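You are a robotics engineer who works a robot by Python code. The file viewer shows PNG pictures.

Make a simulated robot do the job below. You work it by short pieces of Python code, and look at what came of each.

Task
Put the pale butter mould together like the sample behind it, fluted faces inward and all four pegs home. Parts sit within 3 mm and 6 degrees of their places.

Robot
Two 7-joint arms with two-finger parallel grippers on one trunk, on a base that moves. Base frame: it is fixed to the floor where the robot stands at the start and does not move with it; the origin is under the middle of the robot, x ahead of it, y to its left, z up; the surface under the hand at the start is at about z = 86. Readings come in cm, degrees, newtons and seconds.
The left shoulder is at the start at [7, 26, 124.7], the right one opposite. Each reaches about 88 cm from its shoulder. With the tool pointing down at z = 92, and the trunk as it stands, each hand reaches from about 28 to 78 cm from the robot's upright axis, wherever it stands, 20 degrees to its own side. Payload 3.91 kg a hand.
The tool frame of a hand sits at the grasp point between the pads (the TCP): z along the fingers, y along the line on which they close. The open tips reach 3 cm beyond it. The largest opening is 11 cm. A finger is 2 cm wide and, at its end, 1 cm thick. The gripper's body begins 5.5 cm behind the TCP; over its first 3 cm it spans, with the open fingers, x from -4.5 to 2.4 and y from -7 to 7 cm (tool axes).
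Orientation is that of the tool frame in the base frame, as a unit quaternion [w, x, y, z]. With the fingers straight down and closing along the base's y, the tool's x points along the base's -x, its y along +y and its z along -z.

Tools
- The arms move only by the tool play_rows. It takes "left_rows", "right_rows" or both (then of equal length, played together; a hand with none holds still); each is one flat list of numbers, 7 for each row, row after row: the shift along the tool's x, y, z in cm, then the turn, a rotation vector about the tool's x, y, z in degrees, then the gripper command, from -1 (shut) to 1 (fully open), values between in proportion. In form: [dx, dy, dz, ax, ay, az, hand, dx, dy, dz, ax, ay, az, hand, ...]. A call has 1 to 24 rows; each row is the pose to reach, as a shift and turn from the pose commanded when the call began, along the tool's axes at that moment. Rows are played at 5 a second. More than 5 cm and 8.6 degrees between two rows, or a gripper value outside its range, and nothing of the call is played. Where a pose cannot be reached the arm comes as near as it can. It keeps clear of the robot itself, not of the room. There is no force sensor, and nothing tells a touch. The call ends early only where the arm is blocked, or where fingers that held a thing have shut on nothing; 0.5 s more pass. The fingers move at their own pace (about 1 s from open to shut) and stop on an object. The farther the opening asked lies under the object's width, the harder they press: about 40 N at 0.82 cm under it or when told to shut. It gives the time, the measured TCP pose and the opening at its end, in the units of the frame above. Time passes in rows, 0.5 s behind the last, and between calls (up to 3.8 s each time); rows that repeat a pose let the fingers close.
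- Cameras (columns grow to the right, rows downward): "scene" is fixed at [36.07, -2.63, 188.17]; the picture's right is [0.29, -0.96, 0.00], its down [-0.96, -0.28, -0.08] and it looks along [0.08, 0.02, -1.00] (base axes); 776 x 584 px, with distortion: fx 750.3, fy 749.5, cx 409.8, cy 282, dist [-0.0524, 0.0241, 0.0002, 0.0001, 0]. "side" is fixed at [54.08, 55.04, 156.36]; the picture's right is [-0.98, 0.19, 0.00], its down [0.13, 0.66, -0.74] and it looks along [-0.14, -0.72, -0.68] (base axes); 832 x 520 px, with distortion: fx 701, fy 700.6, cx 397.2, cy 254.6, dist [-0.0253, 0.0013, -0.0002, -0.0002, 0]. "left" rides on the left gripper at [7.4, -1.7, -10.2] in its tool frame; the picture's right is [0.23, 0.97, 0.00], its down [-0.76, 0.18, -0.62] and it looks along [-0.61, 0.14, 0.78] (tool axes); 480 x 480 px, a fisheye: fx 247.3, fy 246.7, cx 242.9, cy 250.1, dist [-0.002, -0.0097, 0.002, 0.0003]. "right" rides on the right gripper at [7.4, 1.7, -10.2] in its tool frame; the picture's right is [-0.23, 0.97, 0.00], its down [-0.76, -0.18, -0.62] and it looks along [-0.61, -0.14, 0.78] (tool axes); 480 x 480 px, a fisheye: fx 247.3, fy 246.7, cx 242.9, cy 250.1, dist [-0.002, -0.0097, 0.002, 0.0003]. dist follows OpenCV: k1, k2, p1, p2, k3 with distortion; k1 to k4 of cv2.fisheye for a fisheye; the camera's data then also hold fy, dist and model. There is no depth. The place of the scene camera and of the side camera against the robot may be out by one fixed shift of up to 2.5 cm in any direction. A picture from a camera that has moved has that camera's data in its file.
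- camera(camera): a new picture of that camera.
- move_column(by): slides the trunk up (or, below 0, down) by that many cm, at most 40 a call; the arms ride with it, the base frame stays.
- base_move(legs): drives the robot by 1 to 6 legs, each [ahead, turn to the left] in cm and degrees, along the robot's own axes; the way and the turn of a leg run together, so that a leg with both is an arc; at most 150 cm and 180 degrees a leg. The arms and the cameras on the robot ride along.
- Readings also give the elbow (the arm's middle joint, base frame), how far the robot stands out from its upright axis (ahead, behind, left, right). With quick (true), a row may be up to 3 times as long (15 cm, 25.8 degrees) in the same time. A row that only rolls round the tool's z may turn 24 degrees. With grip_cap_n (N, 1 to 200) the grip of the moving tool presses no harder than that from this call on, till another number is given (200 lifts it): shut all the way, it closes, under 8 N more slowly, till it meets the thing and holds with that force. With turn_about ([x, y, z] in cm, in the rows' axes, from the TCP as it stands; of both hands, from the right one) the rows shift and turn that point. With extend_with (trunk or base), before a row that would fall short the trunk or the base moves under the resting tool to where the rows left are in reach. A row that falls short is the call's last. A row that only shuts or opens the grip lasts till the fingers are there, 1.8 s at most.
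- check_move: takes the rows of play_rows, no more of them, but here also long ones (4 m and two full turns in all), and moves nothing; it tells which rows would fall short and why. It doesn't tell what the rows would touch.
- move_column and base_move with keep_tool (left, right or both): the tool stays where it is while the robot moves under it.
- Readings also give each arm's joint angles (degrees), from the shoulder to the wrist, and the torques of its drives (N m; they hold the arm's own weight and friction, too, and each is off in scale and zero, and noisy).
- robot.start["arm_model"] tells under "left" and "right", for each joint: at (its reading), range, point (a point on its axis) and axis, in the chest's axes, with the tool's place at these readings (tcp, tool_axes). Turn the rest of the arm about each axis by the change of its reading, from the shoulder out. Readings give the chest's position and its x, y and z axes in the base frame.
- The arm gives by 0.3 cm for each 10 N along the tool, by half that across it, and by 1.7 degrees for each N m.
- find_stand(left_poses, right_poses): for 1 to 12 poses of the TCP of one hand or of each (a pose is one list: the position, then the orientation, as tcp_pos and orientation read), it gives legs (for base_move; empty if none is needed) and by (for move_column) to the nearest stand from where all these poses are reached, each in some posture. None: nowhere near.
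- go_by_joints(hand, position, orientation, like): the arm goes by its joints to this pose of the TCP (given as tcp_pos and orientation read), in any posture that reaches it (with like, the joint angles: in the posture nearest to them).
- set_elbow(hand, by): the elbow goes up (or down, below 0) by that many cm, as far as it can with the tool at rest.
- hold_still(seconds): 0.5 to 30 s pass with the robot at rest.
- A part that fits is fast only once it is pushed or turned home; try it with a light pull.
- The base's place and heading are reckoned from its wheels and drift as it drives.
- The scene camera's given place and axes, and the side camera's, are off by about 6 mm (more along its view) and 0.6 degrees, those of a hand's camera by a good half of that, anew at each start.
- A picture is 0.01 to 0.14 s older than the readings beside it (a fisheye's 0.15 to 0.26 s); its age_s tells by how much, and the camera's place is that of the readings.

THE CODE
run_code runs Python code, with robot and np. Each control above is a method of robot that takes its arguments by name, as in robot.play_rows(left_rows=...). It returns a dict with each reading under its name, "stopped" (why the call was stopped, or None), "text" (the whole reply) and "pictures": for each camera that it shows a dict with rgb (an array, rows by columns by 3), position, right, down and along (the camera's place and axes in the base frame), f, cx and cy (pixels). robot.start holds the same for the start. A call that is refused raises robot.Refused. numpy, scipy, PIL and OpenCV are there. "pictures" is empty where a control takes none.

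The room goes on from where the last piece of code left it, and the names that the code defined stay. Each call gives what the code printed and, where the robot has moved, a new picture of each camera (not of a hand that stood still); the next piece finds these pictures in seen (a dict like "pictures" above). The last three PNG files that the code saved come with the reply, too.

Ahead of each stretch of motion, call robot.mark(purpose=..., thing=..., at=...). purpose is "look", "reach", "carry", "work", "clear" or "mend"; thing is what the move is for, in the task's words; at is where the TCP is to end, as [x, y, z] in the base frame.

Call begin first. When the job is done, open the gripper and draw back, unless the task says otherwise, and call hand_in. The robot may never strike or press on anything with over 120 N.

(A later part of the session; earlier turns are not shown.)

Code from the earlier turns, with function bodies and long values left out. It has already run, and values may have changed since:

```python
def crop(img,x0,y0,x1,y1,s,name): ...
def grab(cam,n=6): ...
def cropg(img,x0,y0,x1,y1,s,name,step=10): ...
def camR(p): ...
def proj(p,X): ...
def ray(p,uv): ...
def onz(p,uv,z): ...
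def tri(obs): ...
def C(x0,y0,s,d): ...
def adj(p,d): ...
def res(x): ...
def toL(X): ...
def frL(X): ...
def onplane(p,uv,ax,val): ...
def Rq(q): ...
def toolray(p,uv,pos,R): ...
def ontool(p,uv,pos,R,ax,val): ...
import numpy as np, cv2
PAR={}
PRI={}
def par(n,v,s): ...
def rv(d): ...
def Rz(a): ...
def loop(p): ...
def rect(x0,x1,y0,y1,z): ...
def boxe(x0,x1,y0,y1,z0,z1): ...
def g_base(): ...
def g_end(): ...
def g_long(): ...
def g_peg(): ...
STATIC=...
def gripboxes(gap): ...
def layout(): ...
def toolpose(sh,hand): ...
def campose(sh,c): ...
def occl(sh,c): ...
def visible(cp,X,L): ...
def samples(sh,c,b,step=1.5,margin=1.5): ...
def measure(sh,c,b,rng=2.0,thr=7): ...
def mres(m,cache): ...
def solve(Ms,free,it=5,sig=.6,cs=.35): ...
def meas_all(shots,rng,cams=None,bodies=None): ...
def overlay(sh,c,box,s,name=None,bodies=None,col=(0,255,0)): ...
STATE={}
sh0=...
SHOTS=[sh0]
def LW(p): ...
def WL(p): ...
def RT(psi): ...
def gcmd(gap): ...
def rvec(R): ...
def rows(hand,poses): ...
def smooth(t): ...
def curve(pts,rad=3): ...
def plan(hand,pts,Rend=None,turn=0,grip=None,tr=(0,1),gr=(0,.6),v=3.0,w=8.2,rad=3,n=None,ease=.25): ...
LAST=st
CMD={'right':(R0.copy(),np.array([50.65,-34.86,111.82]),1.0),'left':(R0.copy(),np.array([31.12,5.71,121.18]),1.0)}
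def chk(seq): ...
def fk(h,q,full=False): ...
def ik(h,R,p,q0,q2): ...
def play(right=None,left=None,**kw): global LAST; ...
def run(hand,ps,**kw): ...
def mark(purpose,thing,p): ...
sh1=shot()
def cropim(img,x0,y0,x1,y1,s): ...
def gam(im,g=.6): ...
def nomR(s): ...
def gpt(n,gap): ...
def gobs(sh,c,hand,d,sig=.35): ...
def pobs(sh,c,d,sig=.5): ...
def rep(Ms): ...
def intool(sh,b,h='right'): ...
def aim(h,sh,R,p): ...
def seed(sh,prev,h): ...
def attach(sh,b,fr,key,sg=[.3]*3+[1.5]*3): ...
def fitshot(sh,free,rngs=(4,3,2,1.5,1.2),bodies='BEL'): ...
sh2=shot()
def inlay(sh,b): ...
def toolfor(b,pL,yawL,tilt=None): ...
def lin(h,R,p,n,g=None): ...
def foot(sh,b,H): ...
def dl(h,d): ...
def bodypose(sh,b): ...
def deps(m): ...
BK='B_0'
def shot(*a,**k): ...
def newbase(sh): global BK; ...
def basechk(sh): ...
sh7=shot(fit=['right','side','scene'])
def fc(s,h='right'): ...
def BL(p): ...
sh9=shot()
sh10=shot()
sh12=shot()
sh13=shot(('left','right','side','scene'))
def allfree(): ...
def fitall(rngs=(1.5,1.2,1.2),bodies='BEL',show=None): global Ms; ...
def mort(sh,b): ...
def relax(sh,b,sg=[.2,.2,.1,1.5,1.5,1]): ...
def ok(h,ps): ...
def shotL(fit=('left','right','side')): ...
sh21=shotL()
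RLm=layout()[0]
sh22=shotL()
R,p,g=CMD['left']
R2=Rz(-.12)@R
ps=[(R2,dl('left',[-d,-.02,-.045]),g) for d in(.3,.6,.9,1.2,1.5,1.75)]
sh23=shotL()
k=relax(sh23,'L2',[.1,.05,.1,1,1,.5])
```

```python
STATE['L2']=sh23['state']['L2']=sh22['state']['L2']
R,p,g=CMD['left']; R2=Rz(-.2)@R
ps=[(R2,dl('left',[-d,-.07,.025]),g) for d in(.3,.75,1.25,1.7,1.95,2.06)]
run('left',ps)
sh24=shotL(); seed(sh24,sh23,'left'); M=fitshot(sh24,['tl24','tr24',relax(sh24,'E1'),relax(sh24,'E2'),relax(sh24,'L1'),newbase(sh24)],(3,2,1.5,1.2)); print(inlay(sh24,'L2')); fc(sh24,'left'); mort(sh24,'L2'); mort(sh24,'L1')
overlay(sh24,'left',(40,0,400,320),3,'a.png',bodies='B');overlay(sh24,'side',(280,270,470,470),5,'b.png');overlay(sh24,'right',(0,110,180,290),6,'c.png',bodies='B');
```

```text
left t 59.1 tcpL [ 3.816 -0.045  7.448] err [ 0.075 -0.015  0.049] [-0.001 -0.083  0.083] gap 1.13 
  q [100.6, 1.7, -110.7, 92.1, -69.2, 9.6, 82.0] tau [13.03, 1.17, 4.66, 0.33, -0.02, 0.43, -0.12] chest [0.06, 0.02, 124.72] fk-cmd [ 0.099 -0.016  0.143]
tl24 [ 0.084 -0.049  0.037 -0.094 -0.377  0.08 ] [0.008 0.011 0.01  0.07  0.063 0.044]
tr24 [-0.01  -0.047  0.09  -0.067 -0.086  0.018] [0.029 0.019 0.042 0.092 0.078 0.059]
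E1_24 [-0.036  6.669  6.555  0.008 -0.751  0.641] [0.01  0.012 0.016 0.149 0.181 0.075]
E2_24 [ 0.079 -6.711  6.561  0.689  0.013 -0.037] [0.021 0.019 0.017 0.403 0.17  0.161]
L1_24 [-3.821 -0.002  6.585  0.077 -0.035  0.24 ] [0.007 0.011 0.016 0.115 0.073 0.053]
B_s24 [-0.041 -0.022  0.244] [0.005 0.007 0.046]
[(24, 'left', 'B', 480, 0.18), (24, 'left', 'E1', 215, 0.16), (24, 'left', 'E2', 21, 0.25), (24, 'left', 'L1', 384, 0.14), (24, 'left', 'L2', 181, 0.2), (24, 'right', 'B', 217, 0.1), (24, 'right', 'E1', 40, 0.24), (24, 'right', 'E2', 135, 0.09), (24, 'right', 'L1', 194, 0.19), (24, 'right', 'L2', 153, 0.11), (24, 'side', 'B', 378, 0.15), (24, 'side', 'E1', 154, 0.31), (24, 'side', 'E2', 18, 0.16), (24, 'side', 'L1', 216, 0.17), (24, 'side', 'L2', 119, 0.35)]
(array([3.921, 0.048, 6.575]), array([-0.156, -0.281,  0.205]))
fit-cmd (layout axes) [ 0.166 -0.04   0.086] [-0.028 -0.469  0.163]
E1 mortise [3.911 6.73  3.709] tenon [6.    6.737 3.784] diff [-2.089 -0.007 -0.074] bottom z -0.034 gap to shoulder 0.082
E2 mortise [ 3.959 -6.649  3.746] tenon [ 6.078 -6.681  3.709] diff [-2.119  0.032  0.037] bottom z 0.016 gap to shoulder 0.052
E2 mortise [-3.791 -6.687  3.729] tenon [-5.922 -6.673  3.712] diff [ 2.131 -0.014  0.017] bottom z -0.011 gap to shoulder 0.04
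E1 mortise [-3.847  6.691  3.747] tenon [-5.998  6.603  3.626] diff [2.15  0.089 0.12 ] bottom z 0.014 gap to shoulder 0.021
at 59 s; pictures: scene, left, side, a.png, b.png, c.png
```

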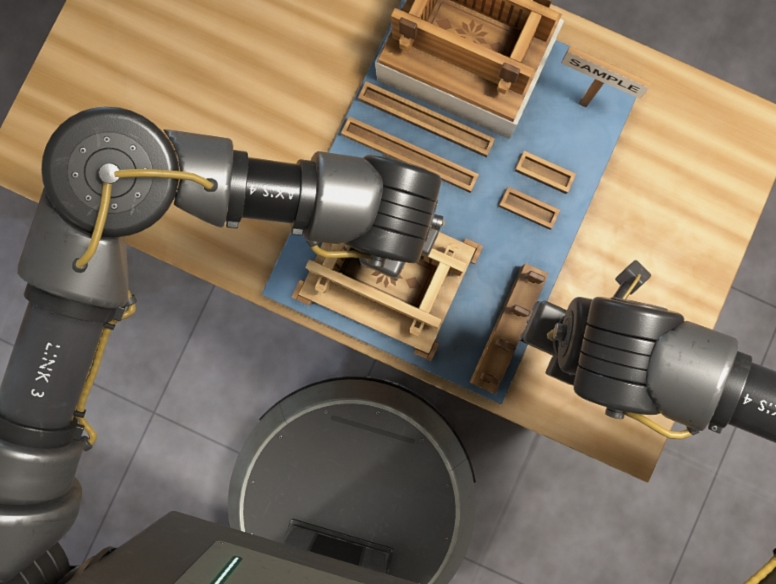

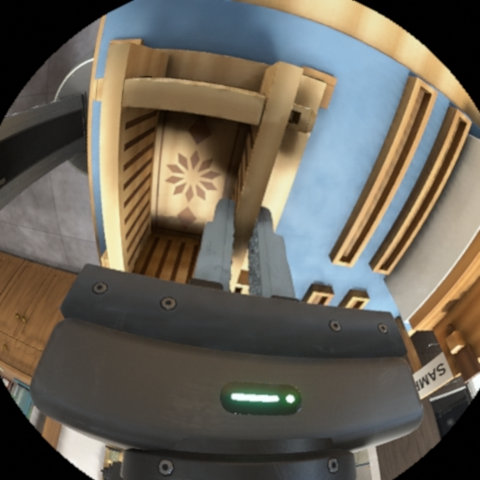

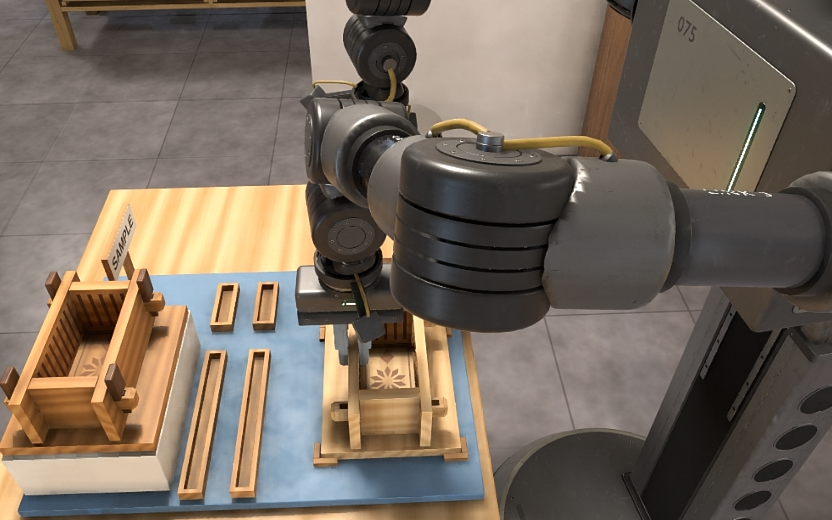

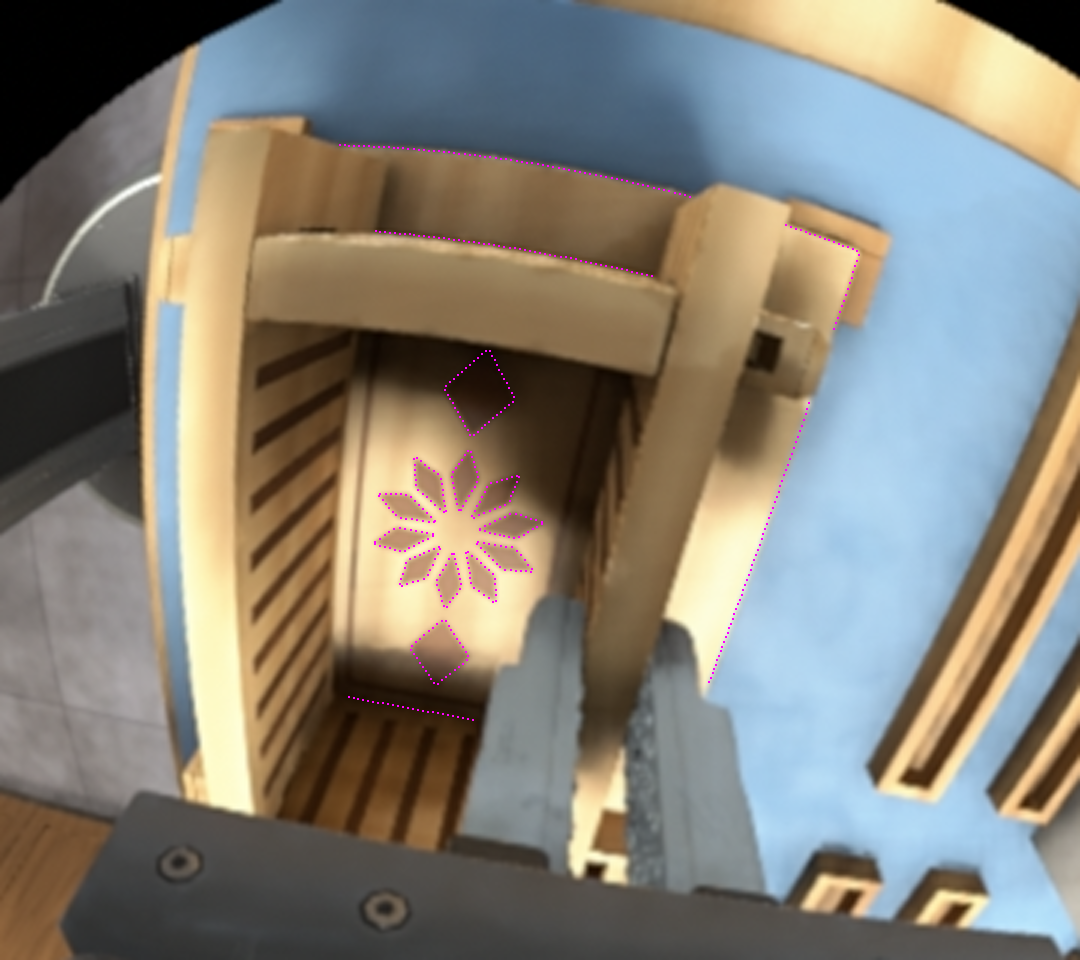

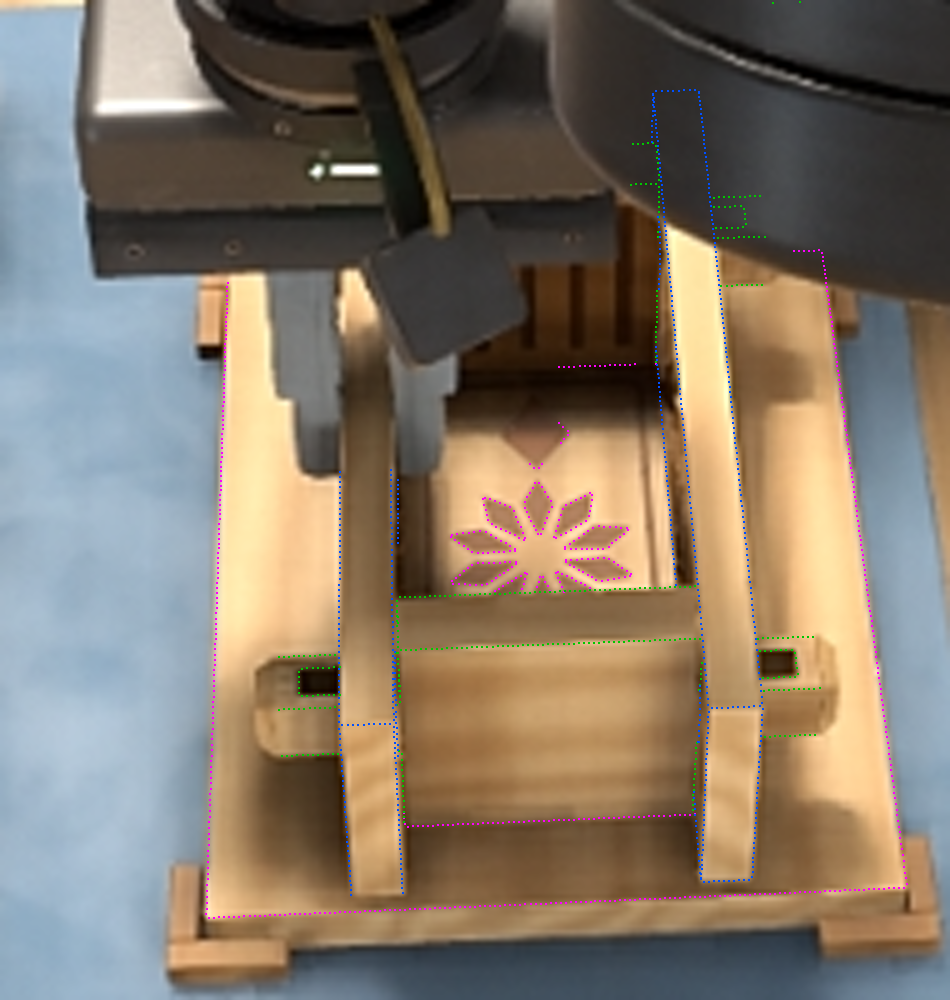

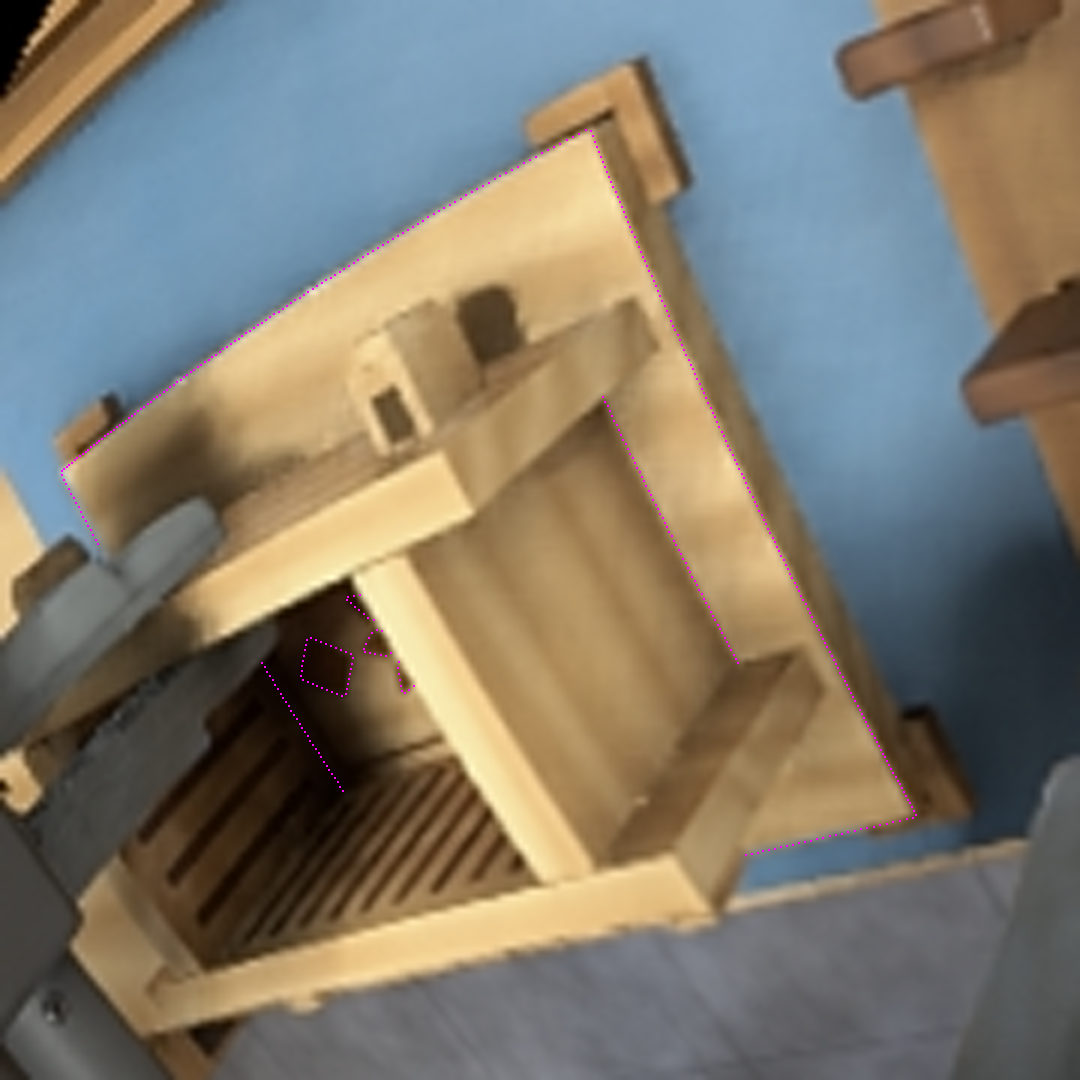

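```python
R,p,g=CMD['left']; p1=dl('left',[-.11,0,0])
run('left',[(R,p1,g),(R,p1,g)])
c=WL(p1); park=LW([-15,25,18])
CMD0=CMD['left']; CMD['left']=(R,p1,gcmd(3.4))
ps=[(R,p1,gcmd(3.4))]+plan('left',[LW([c[0],c[1],14]),park],grip=1.,gr=(.25,.9),rad=2.5,v=3.5); CMD['left']=CMD0
ok('left',ps); mark('clear','far long side',park); run('left',ps)
sh25=shot(('right','side','scene'),('right','side','scene')); attach(sh24,'L2','L','L2_a'); sh25['state']['L2']=STATE['L2']; sh24['state']['L2']=sh22['state']['L2']
M=fitshot(sh25,['tr25','L2_a',relax(sh25,'E1'),relax(sh25,'E2'),relax(sh25,'L1'),newbase(sh25)],(3,2,1.5,1.2)); mort(sh25,'L2'); mort(sh25,'L1')
overlay(sh25,'scene',(285,175,495,365),6,'a.png',bodies='B');overlay(sh25,'side',(300,270,480,470),6,'b.png',bodies='B');
```

```text
left t 59.7 tcpL [3.702 0.11  7.508] err [0.094 0.14  0.109] [-0.076  0.003  0.083] gap 1.13 
  q [100.6, 1.9, -110.6, 92.6, -69.3, 9.6, 82.3] tau [14.24, 1.1, 5.43, 0.05, -0.3, 0.35, -0.11] chest [0.08, 0.01, 124.7] fk-cmd [0.003 0.085 0.153]
14 every row is in reach
left t 63.6 tcpL [-15.019  24.832  18.038] err [-0.043 -0.163  0.038] [-0.076  0.003 -0.004] gap 11.01 
  q [143.2, 36.6, -146.9, 143.8, -47.6, 10.6, 81.8] tau [8.73, -4.96, 3.75, -1.01, -0.21, -0.08, -0.16] chest [0.01, 0.03, 124.71] fk-cmd [ 0.016 -0.012  0.031]
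tr25 [-0.012 -0.217 -0.162 -0.088 -0.111 -0.08 ] [0.025 0.018 0.036 0.071 0.073 0.05 ]
L2_a [ 3.689  0.067  6.576 -0.108 -0.137  0.161] [0.005 0.018 0.023 0.161 0.098 0.036]
E1_25 [-0.11   6.66   6.535  0.211  0.214  0.125] [0.018 0.007 0.011 0.271 0.16  0.104]
E2_25 [-0.101 -6.676  6.569 -0.001 -0.01   0.126] [0.017 0.007 0.01  0.247 0.132 0.097]
L1_25 [-4.013  0.025  6.584 -0.163  0.048  0.125] [0.004 0.016 0.017 0.13  0.095 0.039]
B_s25 [-0.071 -0.005  0.113] [0.004 0.004 0.036]
[(25, 'right', 'B', 243, 0.08), (25, 'right', 'E1', 87, 0.09), (25, 'right', 'E2', 131, 0.08), (25, 'right', 'L1', 193, 0.11), (25, 'right', 'L2', 202, 0.1), (25, 'side', 'B', 416, 0.14), (25, 'side', 'E1', 142, 0.2), (25, 'side', 'E2', 143, 0.13), (25, 'side', 'L1', 267, 0.19), (25, 'side', 'L2', 238, 0.16), (25, 'scene', 'B', 541, 0.08), (25, 'scene', 'E1', 115, 0.11), (25, 'scene', 'E2', 109, 0.13), (25, 'scene', 'L1', 218, 0.12), (25, 'scene', 'L2', 216, 0.12)]
E1 mortise [3.677 6.751 3.716] tenon [5.879 6.683 3.662] diff [-2.202  0.068  0.054] bottom z -0.025 gap to shoulder -0.032
E2 mortise [ 3.714 -6.628  3.741] tenon [ 5.899 -6.662  3.719] diff [-2.185  0.035  0.022] bottom z 0.01 gap to shoulder -0.014
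E2 mortise [-4.001 -6.672  3.756] tenon [-6.101 -6.689  3.717] diff [2.1   0.016 0.039] bottom z 0.027 gap to shoulder 0.071
E1 mortise [-4.03   6.706  3.718] tenon [-6.12   6.657  3.707] diff [2.09  0.049 0.011] bottom z -0.026 gap to shoulder 0.08
at 64 s; pictures: scene, left, side, a.png, b.png
```

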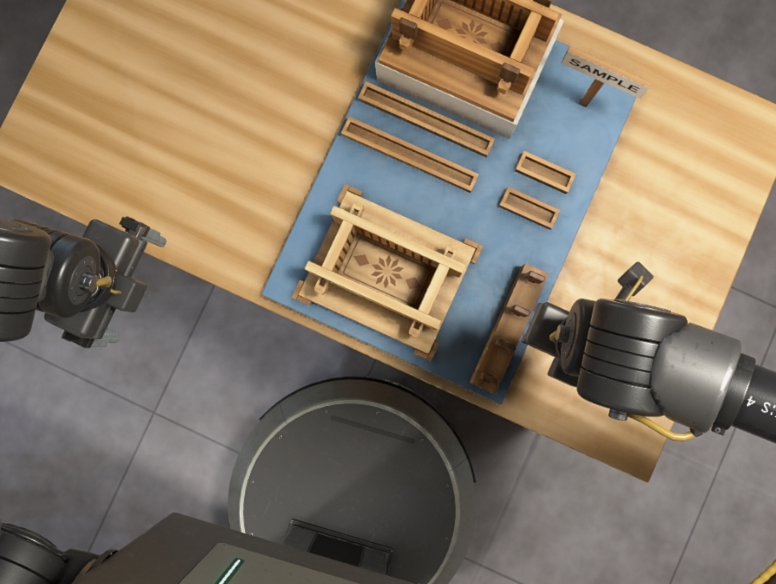

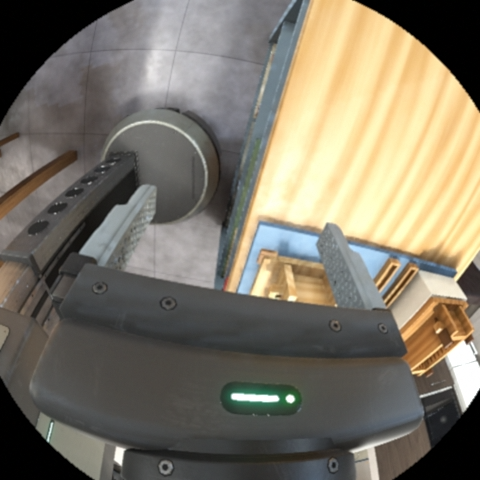

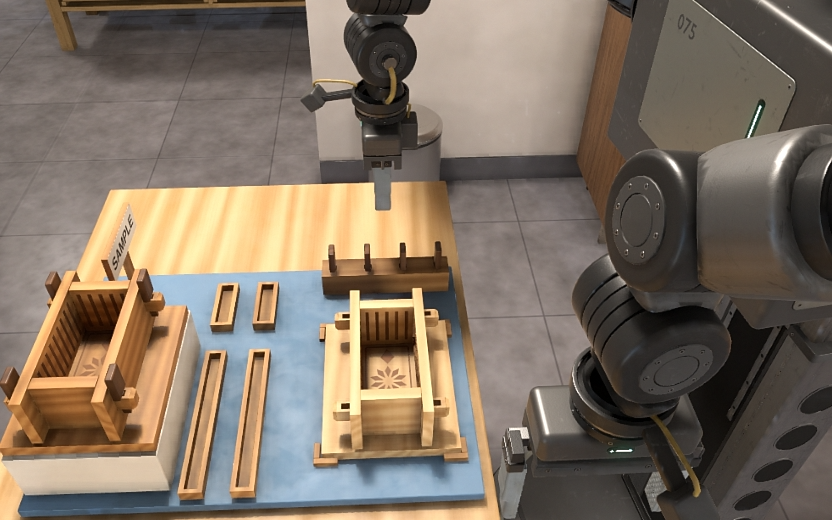

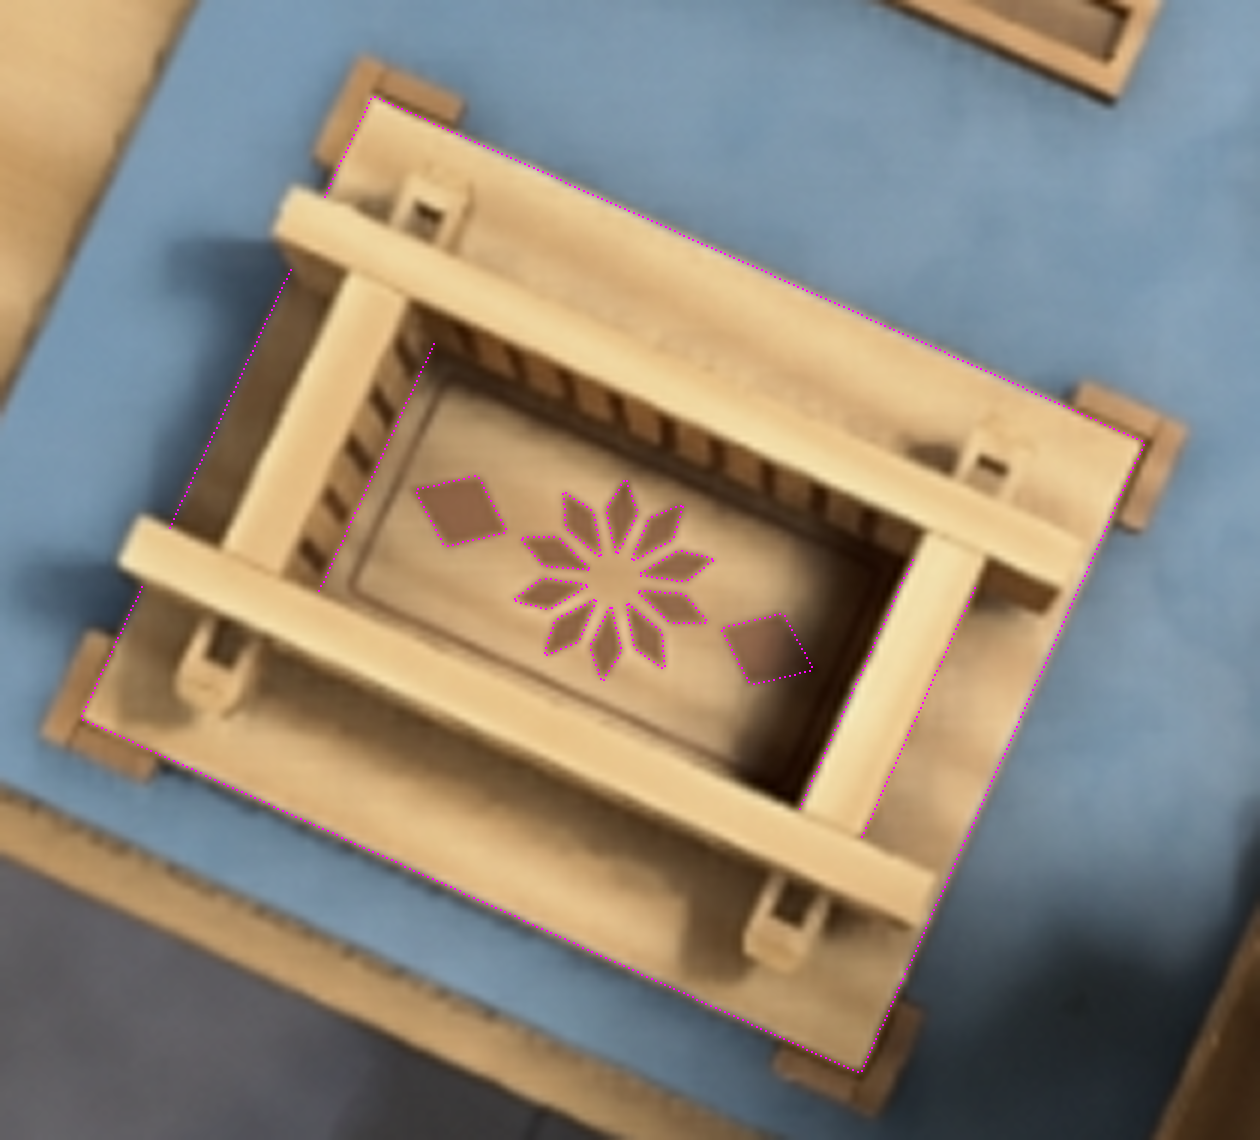

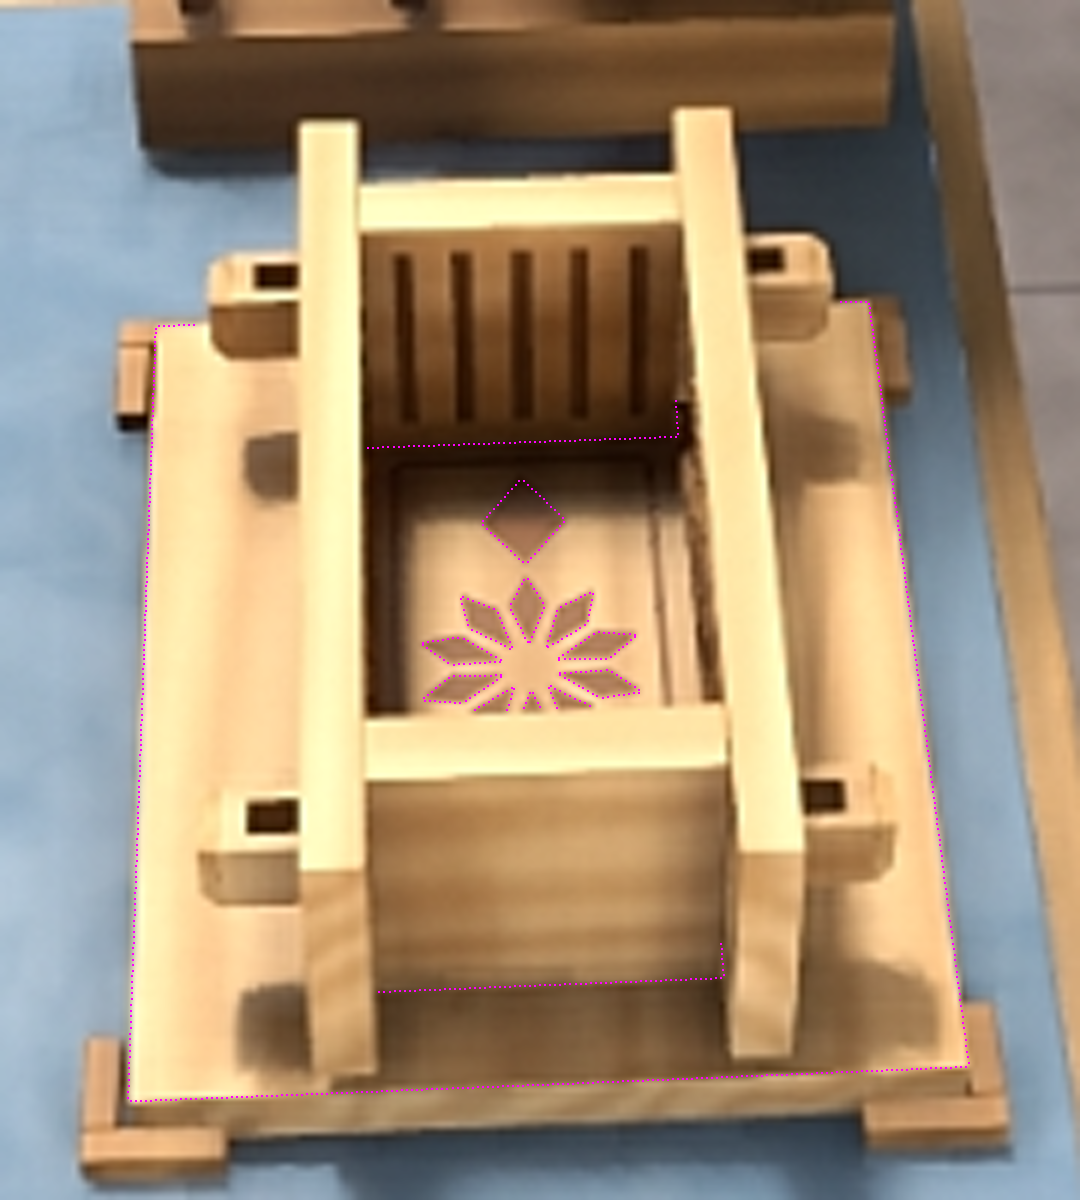

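```python
PK=['P%d_0'%i for i in(1,2,3,4)]
for k in PK: PRI[k][1][3:5]=.3
PRI['sP'][1][3:]=1e-3
for rng in(2,1.5,1.2):
    M=meas_all([sh0,sh1,sh2,sh7,sh9,sh10,sh12,sh13,sh25],rng,bodies='P',cams=['right'])+meas_all([sh0,sh25],rng,bodies='P',cams=['side','scene'])
    sd=solve(M,PK+['sP'],3)
for k in sd: print(k,PAR[k],sd[k])
overlay(sh2,'right',(320,80,480,190),8,'a.png',bodies='P');overlay(sh12,'right',(330,50,450,260),5,'b.png',bodies='P');
```

```text
P1_0 [  6.92  -17.968   5.616  -0.004   0.345   0.254] [0.003 0.006 0.008 0.166 0.104 0.174]
P2_0 [  2.129 -17.988   5.592   0.058  -0.117  -1.629] [0.005 0.007 0.009 0.18  0.146 0.256]
P3_0 [ -2.655 -17.939   5.494   0.024  -0.176   1.011] [0.009 0.01  0.013 0.237 0.208 0.414]
P4_0 [ -7.448 -17.92    5.524   0.037  -0.094  -0.139] [0.014 0.016 0.025 0.28  0.258 0.622]
sP [0.375 1.021 3.41  0.375 0.3   6.4  ] [0.002 0.003 0.014 0.001 0.001 0.001]
at 64 s; pictures: a.png, b.png
```

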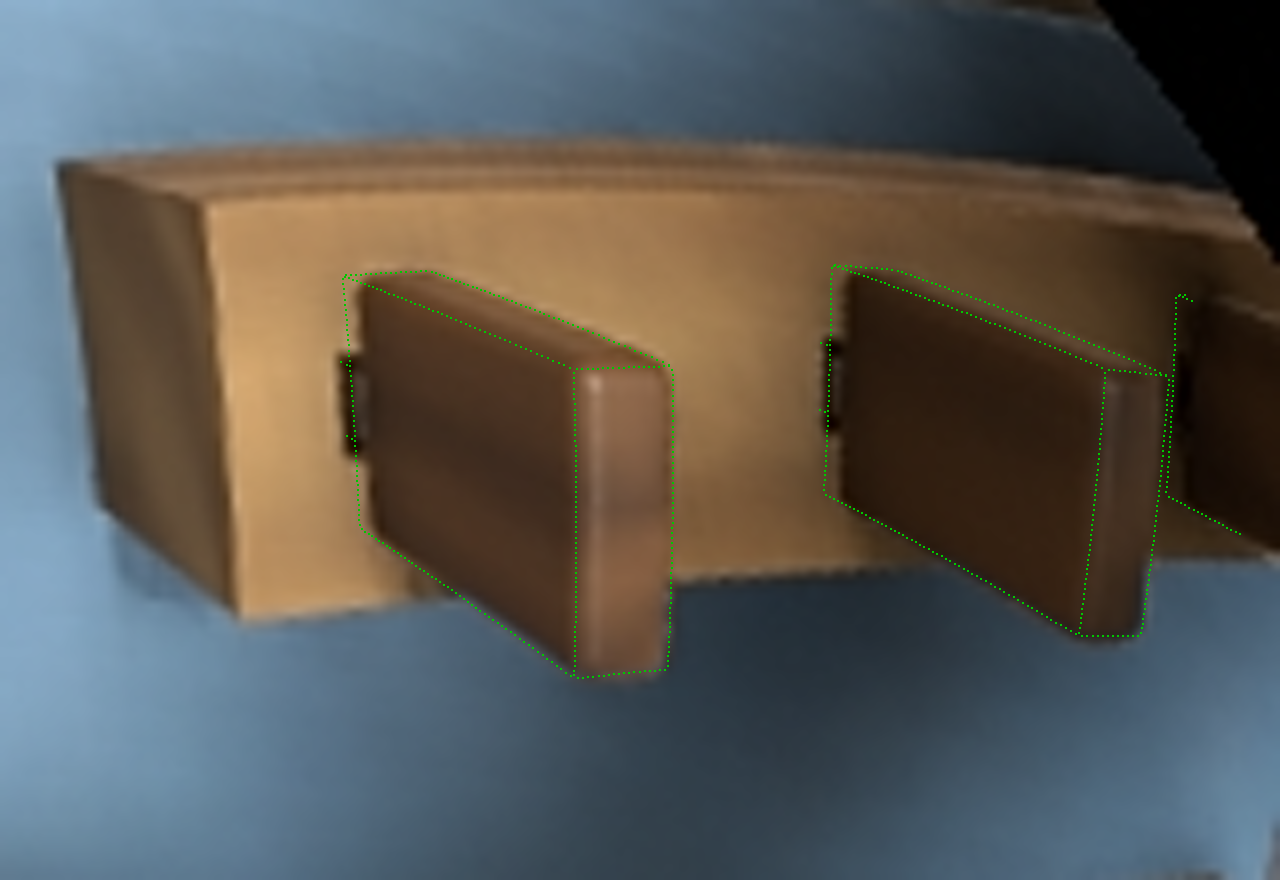

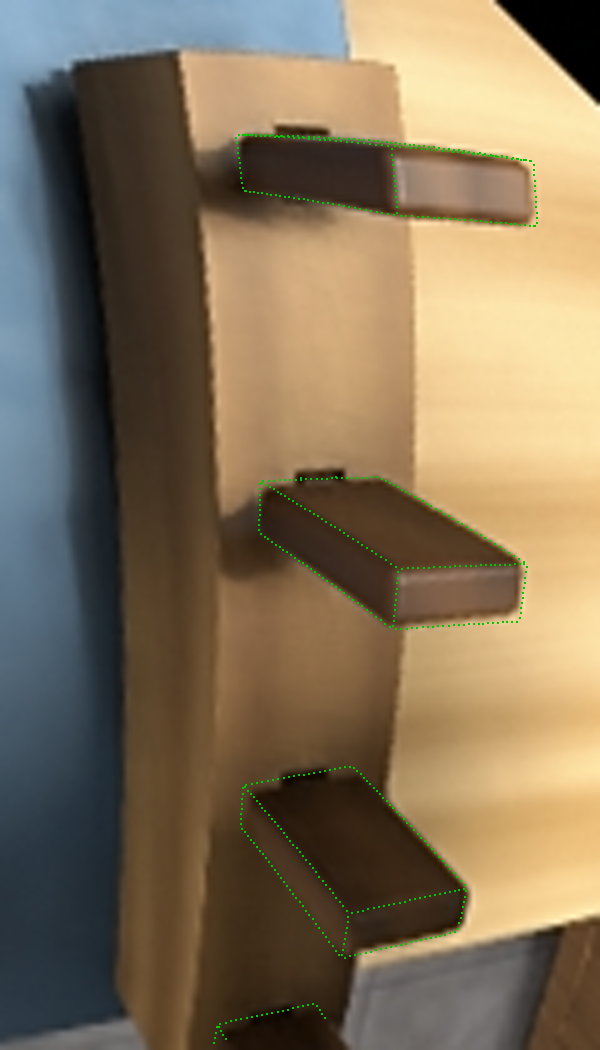

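```python
PAR['sP'][2]=PRI['sP'][0][2]=3.25
for k in PK: PAR[k][2]=5.57; PRI[k][0][:]=PAR[k]; PRI[k][0][3:]=0; PRI[k][1][:]=[.1,.1,.05,.3,.3,1.5]
STATIC[-1]=(-9,8.4,-20,-16.2,-1.4,2.3)
def reach_peg(b,via=[]):
    t=PAR[b+'_0'][:3]; pg=LW([t[0]-.03,t[1]+.05,7.6]); R=RT(90)
    ps=plan('right',via+[pg+[0,0,4.5],pg+[0,0,.6]],Rend=R,grip=gcmd(2.4),tr=(0,.7),gr=(0,.6),rad=2.2)+[(R,pg+[0,0,.15],gcmd(2.4)),(R,pg,gcmd(2.4))]
    return ps,pg
ps,pg=reach_peg('P3'); ok('right',ps); print([np.round(WL(x[1]),1) for x in ps])
mark('reach','first peg',pg); run('right',ps)
sh26=shot(); M=fitshot(sh26,['tr26','P3_0'],bodies='BELP'); fc(sh26); print(intool(sh26,'P3'))
overlay(sh26,'right',(40,40,440,320),3,'a.png');overlay(sh26,'side',(330,160,470,290),7,'b.png');
```

```text
16 every row is in reach
[array([ -0. , -22.9,  13. ]), array([ -0.2, -22.6,  12.9]), array([ -0.5, -22.1,  12.9]), array([ -0.8, -21.6,  12.8]), array([ -1. , -21. ,  12.7]), array([ -1.3, -20.5,  12.6]), array([ -1.6, -20. ,  12.5]), array([ -1.8, -19.5,  12.4]), array([ -2.1, -19. ,  12.2]), array([ -2.3, -18.6,  11.9]), array([ -2.5, -18.2,  11.5]), array([ -2.6, -18. ,  11. ]), array([ -2.7, -17.9,   8.9]), array([ -2.7, -17.9,   8.2]), array([ -2.7, -17.9,   7.8]), array([ -2.7, -17.9,   7.6])]
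right t 67.0 tcpL [ -2.677 -17.908   7.668] err [ 0.005 -0.02   0.068] [-0.173 -0.15  -0.081] gap 2.58 
  q [102.0, 19.9, -110.7, 124.9, -70.2, 0.0, 111.3] tau [20.14, -0.12, 4.2, 2.78, 0.04, -0.31, 0.07] chest [0.1, 0.0, 124.68] fk-cmd [-0.03  -0.037  0.106]
tr26 [-0.01   0.007  0.108 -0.093  0.029  0.094] [0.01  0.014 0.014 0.071 0.103 0.077]
P3_0 [ -2.698 -17.968   5.568  -0.163  -0.093  -0.484] [0.011 0.026 0.038 0.269 0.227 0.513]
[(26, 'right', 'B', 62, 0.16), (26, 'right', 'P1', 97, 0.27), (26, 'right', 'P2', 83, 0.4), (26, 'right', 'P3', 82, 0.29), (26, 'right', 'P4', 78, 0.24), (26, 'side', 'B', 417, 0.14), (26, 'side', 'E1', 144, 0.2), (26, 'side', 'E2', 137, 0.13), (26, 'side', 'L1', 267, 0.18), (26, 'side', 'L2', 235, 0.16), (26, 'side', 'P1', 38, 0.29), (26, 'side', 'P2', 38, 0.38), (26, 'side', 'P3', 41, 0.25), (26, 'side', 'P4', 35, 0.33)]
fit-cmd (layout axes) [-0.003 -0.013  0.176] [-0.246 -0.159  0.013]
(array([[ 0.009, -1.   ,  0.001],
       [-1.   , -0.009, -0.001],
       [ 0.001, -0.001, -1.   ]]), array([0.056, 0.016, 2.208]))
at 67 s; pictures: scene, right, side, a.png, b.png
```

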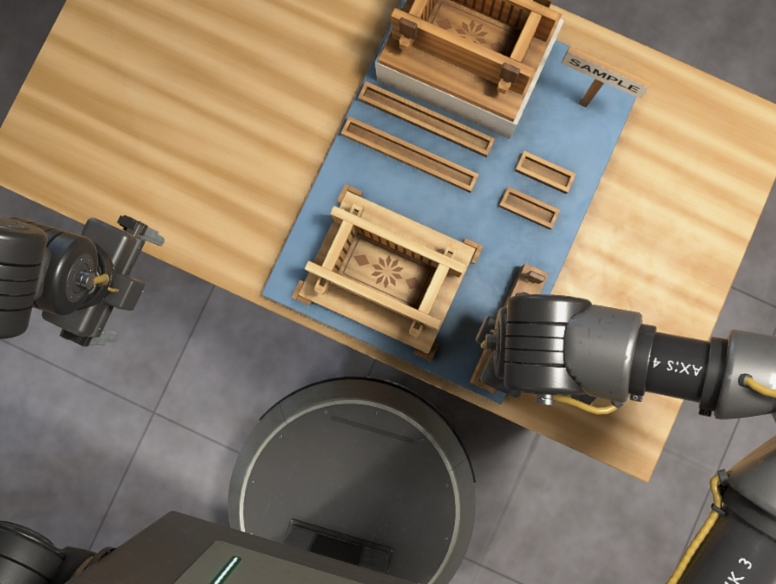

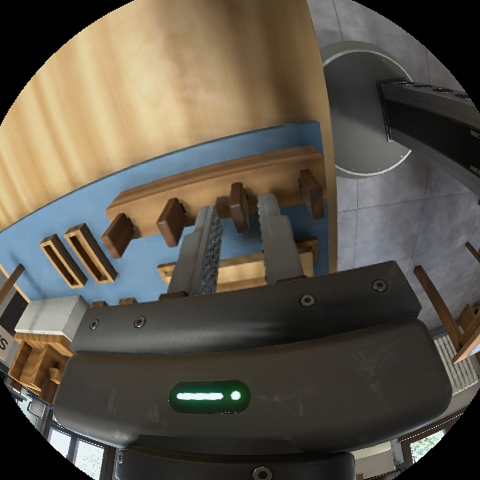

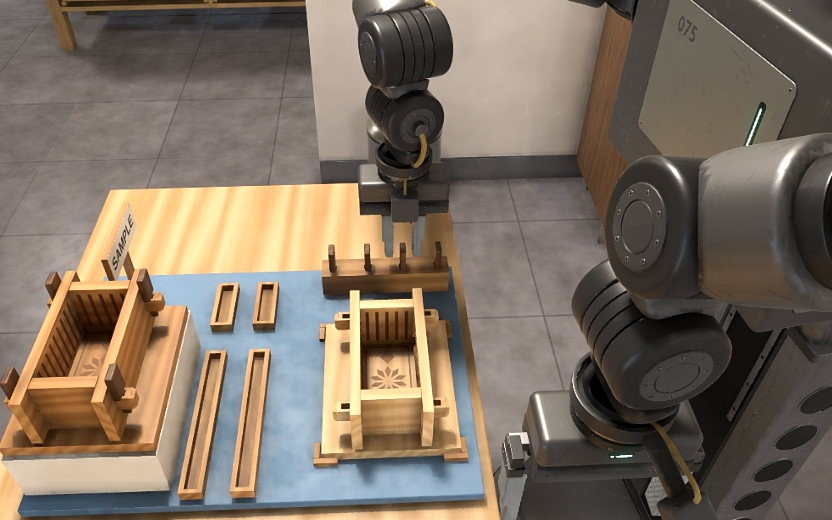

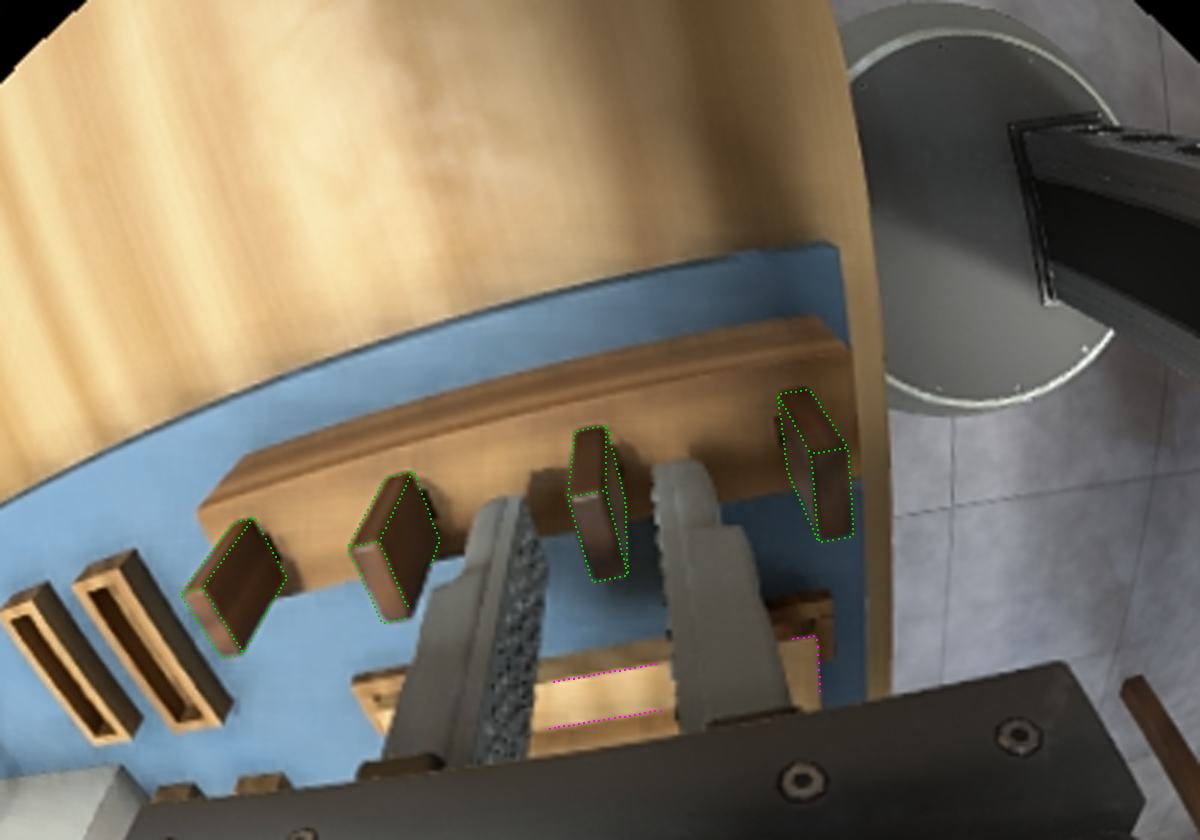

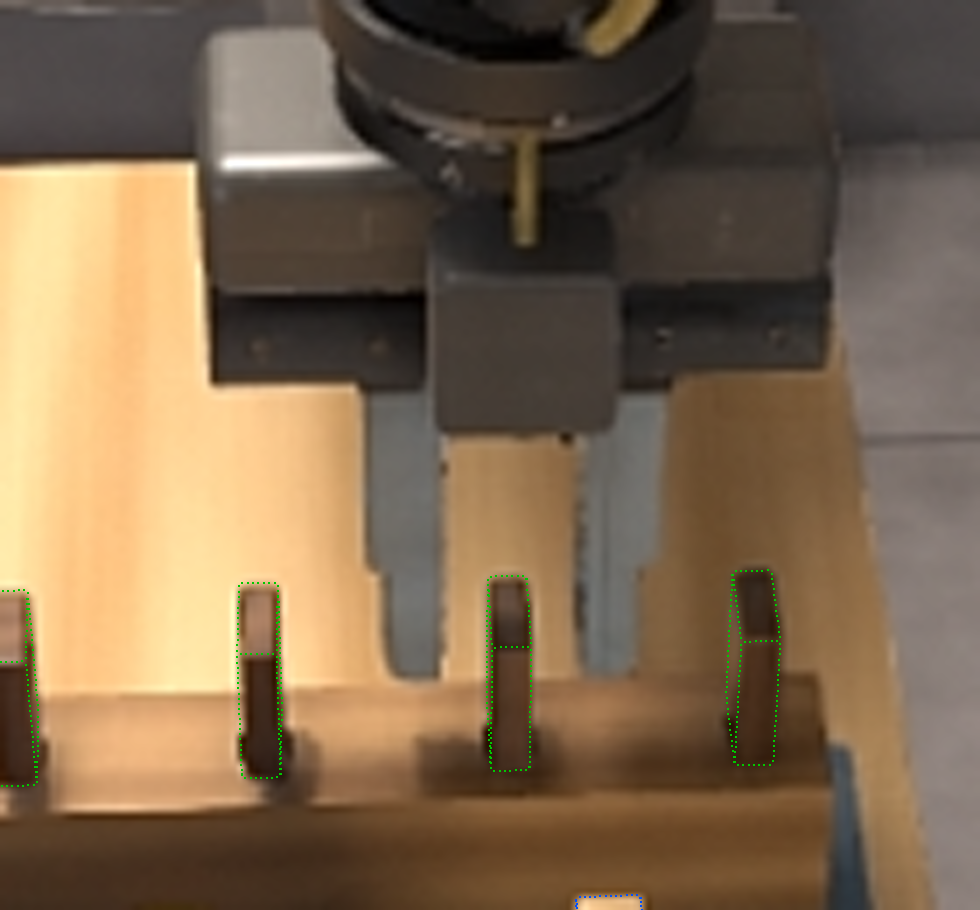

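```python
def hole(sh,e,sgn):
    A,a=bodypose(sh,e); H=[WL(a+A@[0,k*PAR['sE'][7],-PAR['sE'][3]]) for k in(1,-1)]; return [x for x in H if np.sign(x[0])==sgn][0]
R,p,g=CMD['right']; p1=p-[0,0,.22]
run('right',[(R,p1,g),(R,p1,g),(R,p1,-1.)],grip_cap_n=40)
sh27=shot(); seed(sh27,sh26,'right'); attach(sh27,'P3','right','P3_g',[.1,.02,.1,.15,1,.15]); PAR['P3_g'][1]=0;PAR['P3_g'][3:]=0; PRI['P3_g'][0][:]=PAR['P3_g']
M=fitshot(sh27,['tr27','P3_g'],(2,1.5,1.2),bodies='BELP'); fc(sh27); print(inlay(sh27,'P3'))
assert .5<LAST['right_finger_gap']<.9
def carry_peg(b,e,sgn):
    h=hole(SHOTS[-1],e,sgn); d=PAR[STATE[b][1]]; c=WL(CMD['right'][1])
    t=np.array([h[0]+sgn*.08,h[1]+d[0]+.05,h[2]+PAR['sP'][5]+.55+d[2]]); print('hole',h,'target',t)
    ps=plan('right',[LW([c[0],c[1],16.2]),LW([t[0]+sgn*.5,t[1],16.2]),LW(t+[sgn*.12,0,.6])],Rend=RT(90.1),rad=3)
    ps=[(ps[0][0],LW(c+[0,0,.4]),-1.)]+ps+[(RT(90.1),LW(t+[sgn*.03,0,.15]),-1.),(RT(90.1),LW(t),-1.)]
    return ps,t
ps,t=carry_peg('P3','E2',-1); print([np.round(WL(x[1]),1) for x in ps]); ps=ps[1:]; ok('right',ps)
mark('carry','first peg, to the near right tenon hole',LW(t-[0,0,3.6])); run('right',ps)
sh28=shot(); M=fitshot(sh28,['tr28'],bodies='BEL'); fc(sh28); print(inlay(sh28,'P3'))
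overlay(sh28,'right',(190,130,290,260),9,'a.png',bodies='E');overlay(sh28,'side',(400,250,460,340),12,'b.png',bodies='E');
```

```text
right t 68.2 tcpL [ -2.608 -17.898   7.618] err [ 0.075 -0.02   0.238] [-0.087 -0.075  0.08 ] gap 0.68 
  q [101.8, 19.9, -110.7, 124.7, -70.2, -0.2, 111.1] tau [20.1, 0.48, 4.32, 2.97, -0.02, -0.19, 0.09] chest [0.08, 0.01, 124.68] fk-cmd [ 0.048 -0.008  0.211]
tr27 [ 0.005 -0.006 -0.079 -0.107  0.067  0.078] [0.01  0.013 0.014 0.082 0.089 0.07 ]
P3_g [ 0.036  0.004  2.014 -0.015 -0.291  0.012] [0.027 0.014 0.048 0.147 0.837 0.149]
[(27, 'right', 'B', 48, 0.17), (27, 'right', 'P1', 98, 0.32), (27, 'right', 'P2', 94, 0.35), (27, 'right', 'P3', 16, 0.2), (27, 'right', 'P4', 76, 0.35), (27, 'side', 'B', 417, 0.14), (27, 'side', 'E1', 144, 0.2), (27, 'side', 'E2', 140, 0.13), (27, 'side', 'L1', 265, 0.18), (27, 'side', 'L2', 234, 0.15), (27, 'side', 'P1', 38, 0.27), (27, 'side', 'P2', 38, 0.38), (27, 'side', 'P3', 14, 0.41), (27, 'side', 'P4', 38, 0.34)]
fit-cmd (layout axes) [ 0.083 -0.014  0.159] [-0.191 -0.036  0.158]
(array([ -2.605, -17.945,   5.525]), array([ 0.101, -0.021,  0.146]))
hole [-5.071 -6.686  4.587] target [-5.151 -6.601 13.551]
[array([ -2.7, -17.9,   7.8]), array([ -2.7, -17.9,   8.1]), array([ -2.7, -17.9,  10.4]), array([ -2.7, -17.9,  13.3]), array([ -3. , -16.6,  15.8]), array([ -3.8, -13.8,  16.2]), array([ -4.5, -11. ,  16.2]), array([-5.2, -8.1, 16.1]), array([-5.4, -6.6, 14.9]), array([-5.3, -6.6, 14.2]), array([-5.2, -6.6, 13.7]), array([-5.2, -6.6, 13.6])]
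11 every row is in reach
right t 70.9 tcpL [-5.031 -6.631 13.538] err [ 0.115 -0.047 -0.013] [-0.087 -0.075 -0.02 ] gap 0.67 
  q [111.0, 2.5, -106.9, 116.3, -66.7, 11.9, 121.5] tau [18.99, 2.59, 4.13, 1.7, 0.02, -0.35, 0.03] chest [0.08, 0.01, 124.64] fk-cmd [0.039 0.136 0.086]
tr28 [-0.07   0.23  -0.05  -0.278  0.13  -0.088] [0.015 0.011 0.013 0.055 0.07  0.04 ]
[(28, 'right', 'B', 270, 0.13), (28, 'right', 'E2', 144, 0.17), (28, 'right', 'L1', 81, 0.19), (28, 'right', 'L2', 198, 0.11), (28, 'side', 'B', 418, 0.14), (28, 'side', 'E1', 147, 0.21), (28, 'side', 'E2', 130, 0.14), (28, 'side', 'L1', 261, 0.17), (28, 'side', 'L2', 233, 0.15)]
fit-cmd (layout axes) [ 0.018  0.188 -0.063] [-0.369  0.001 -0.108]
(array([-5.138, -6.461, 11.474]), array([-0.078,  0.017, -0.02 ]))
at 71 s; pictures: scene, right, side, a.png, b.png
```

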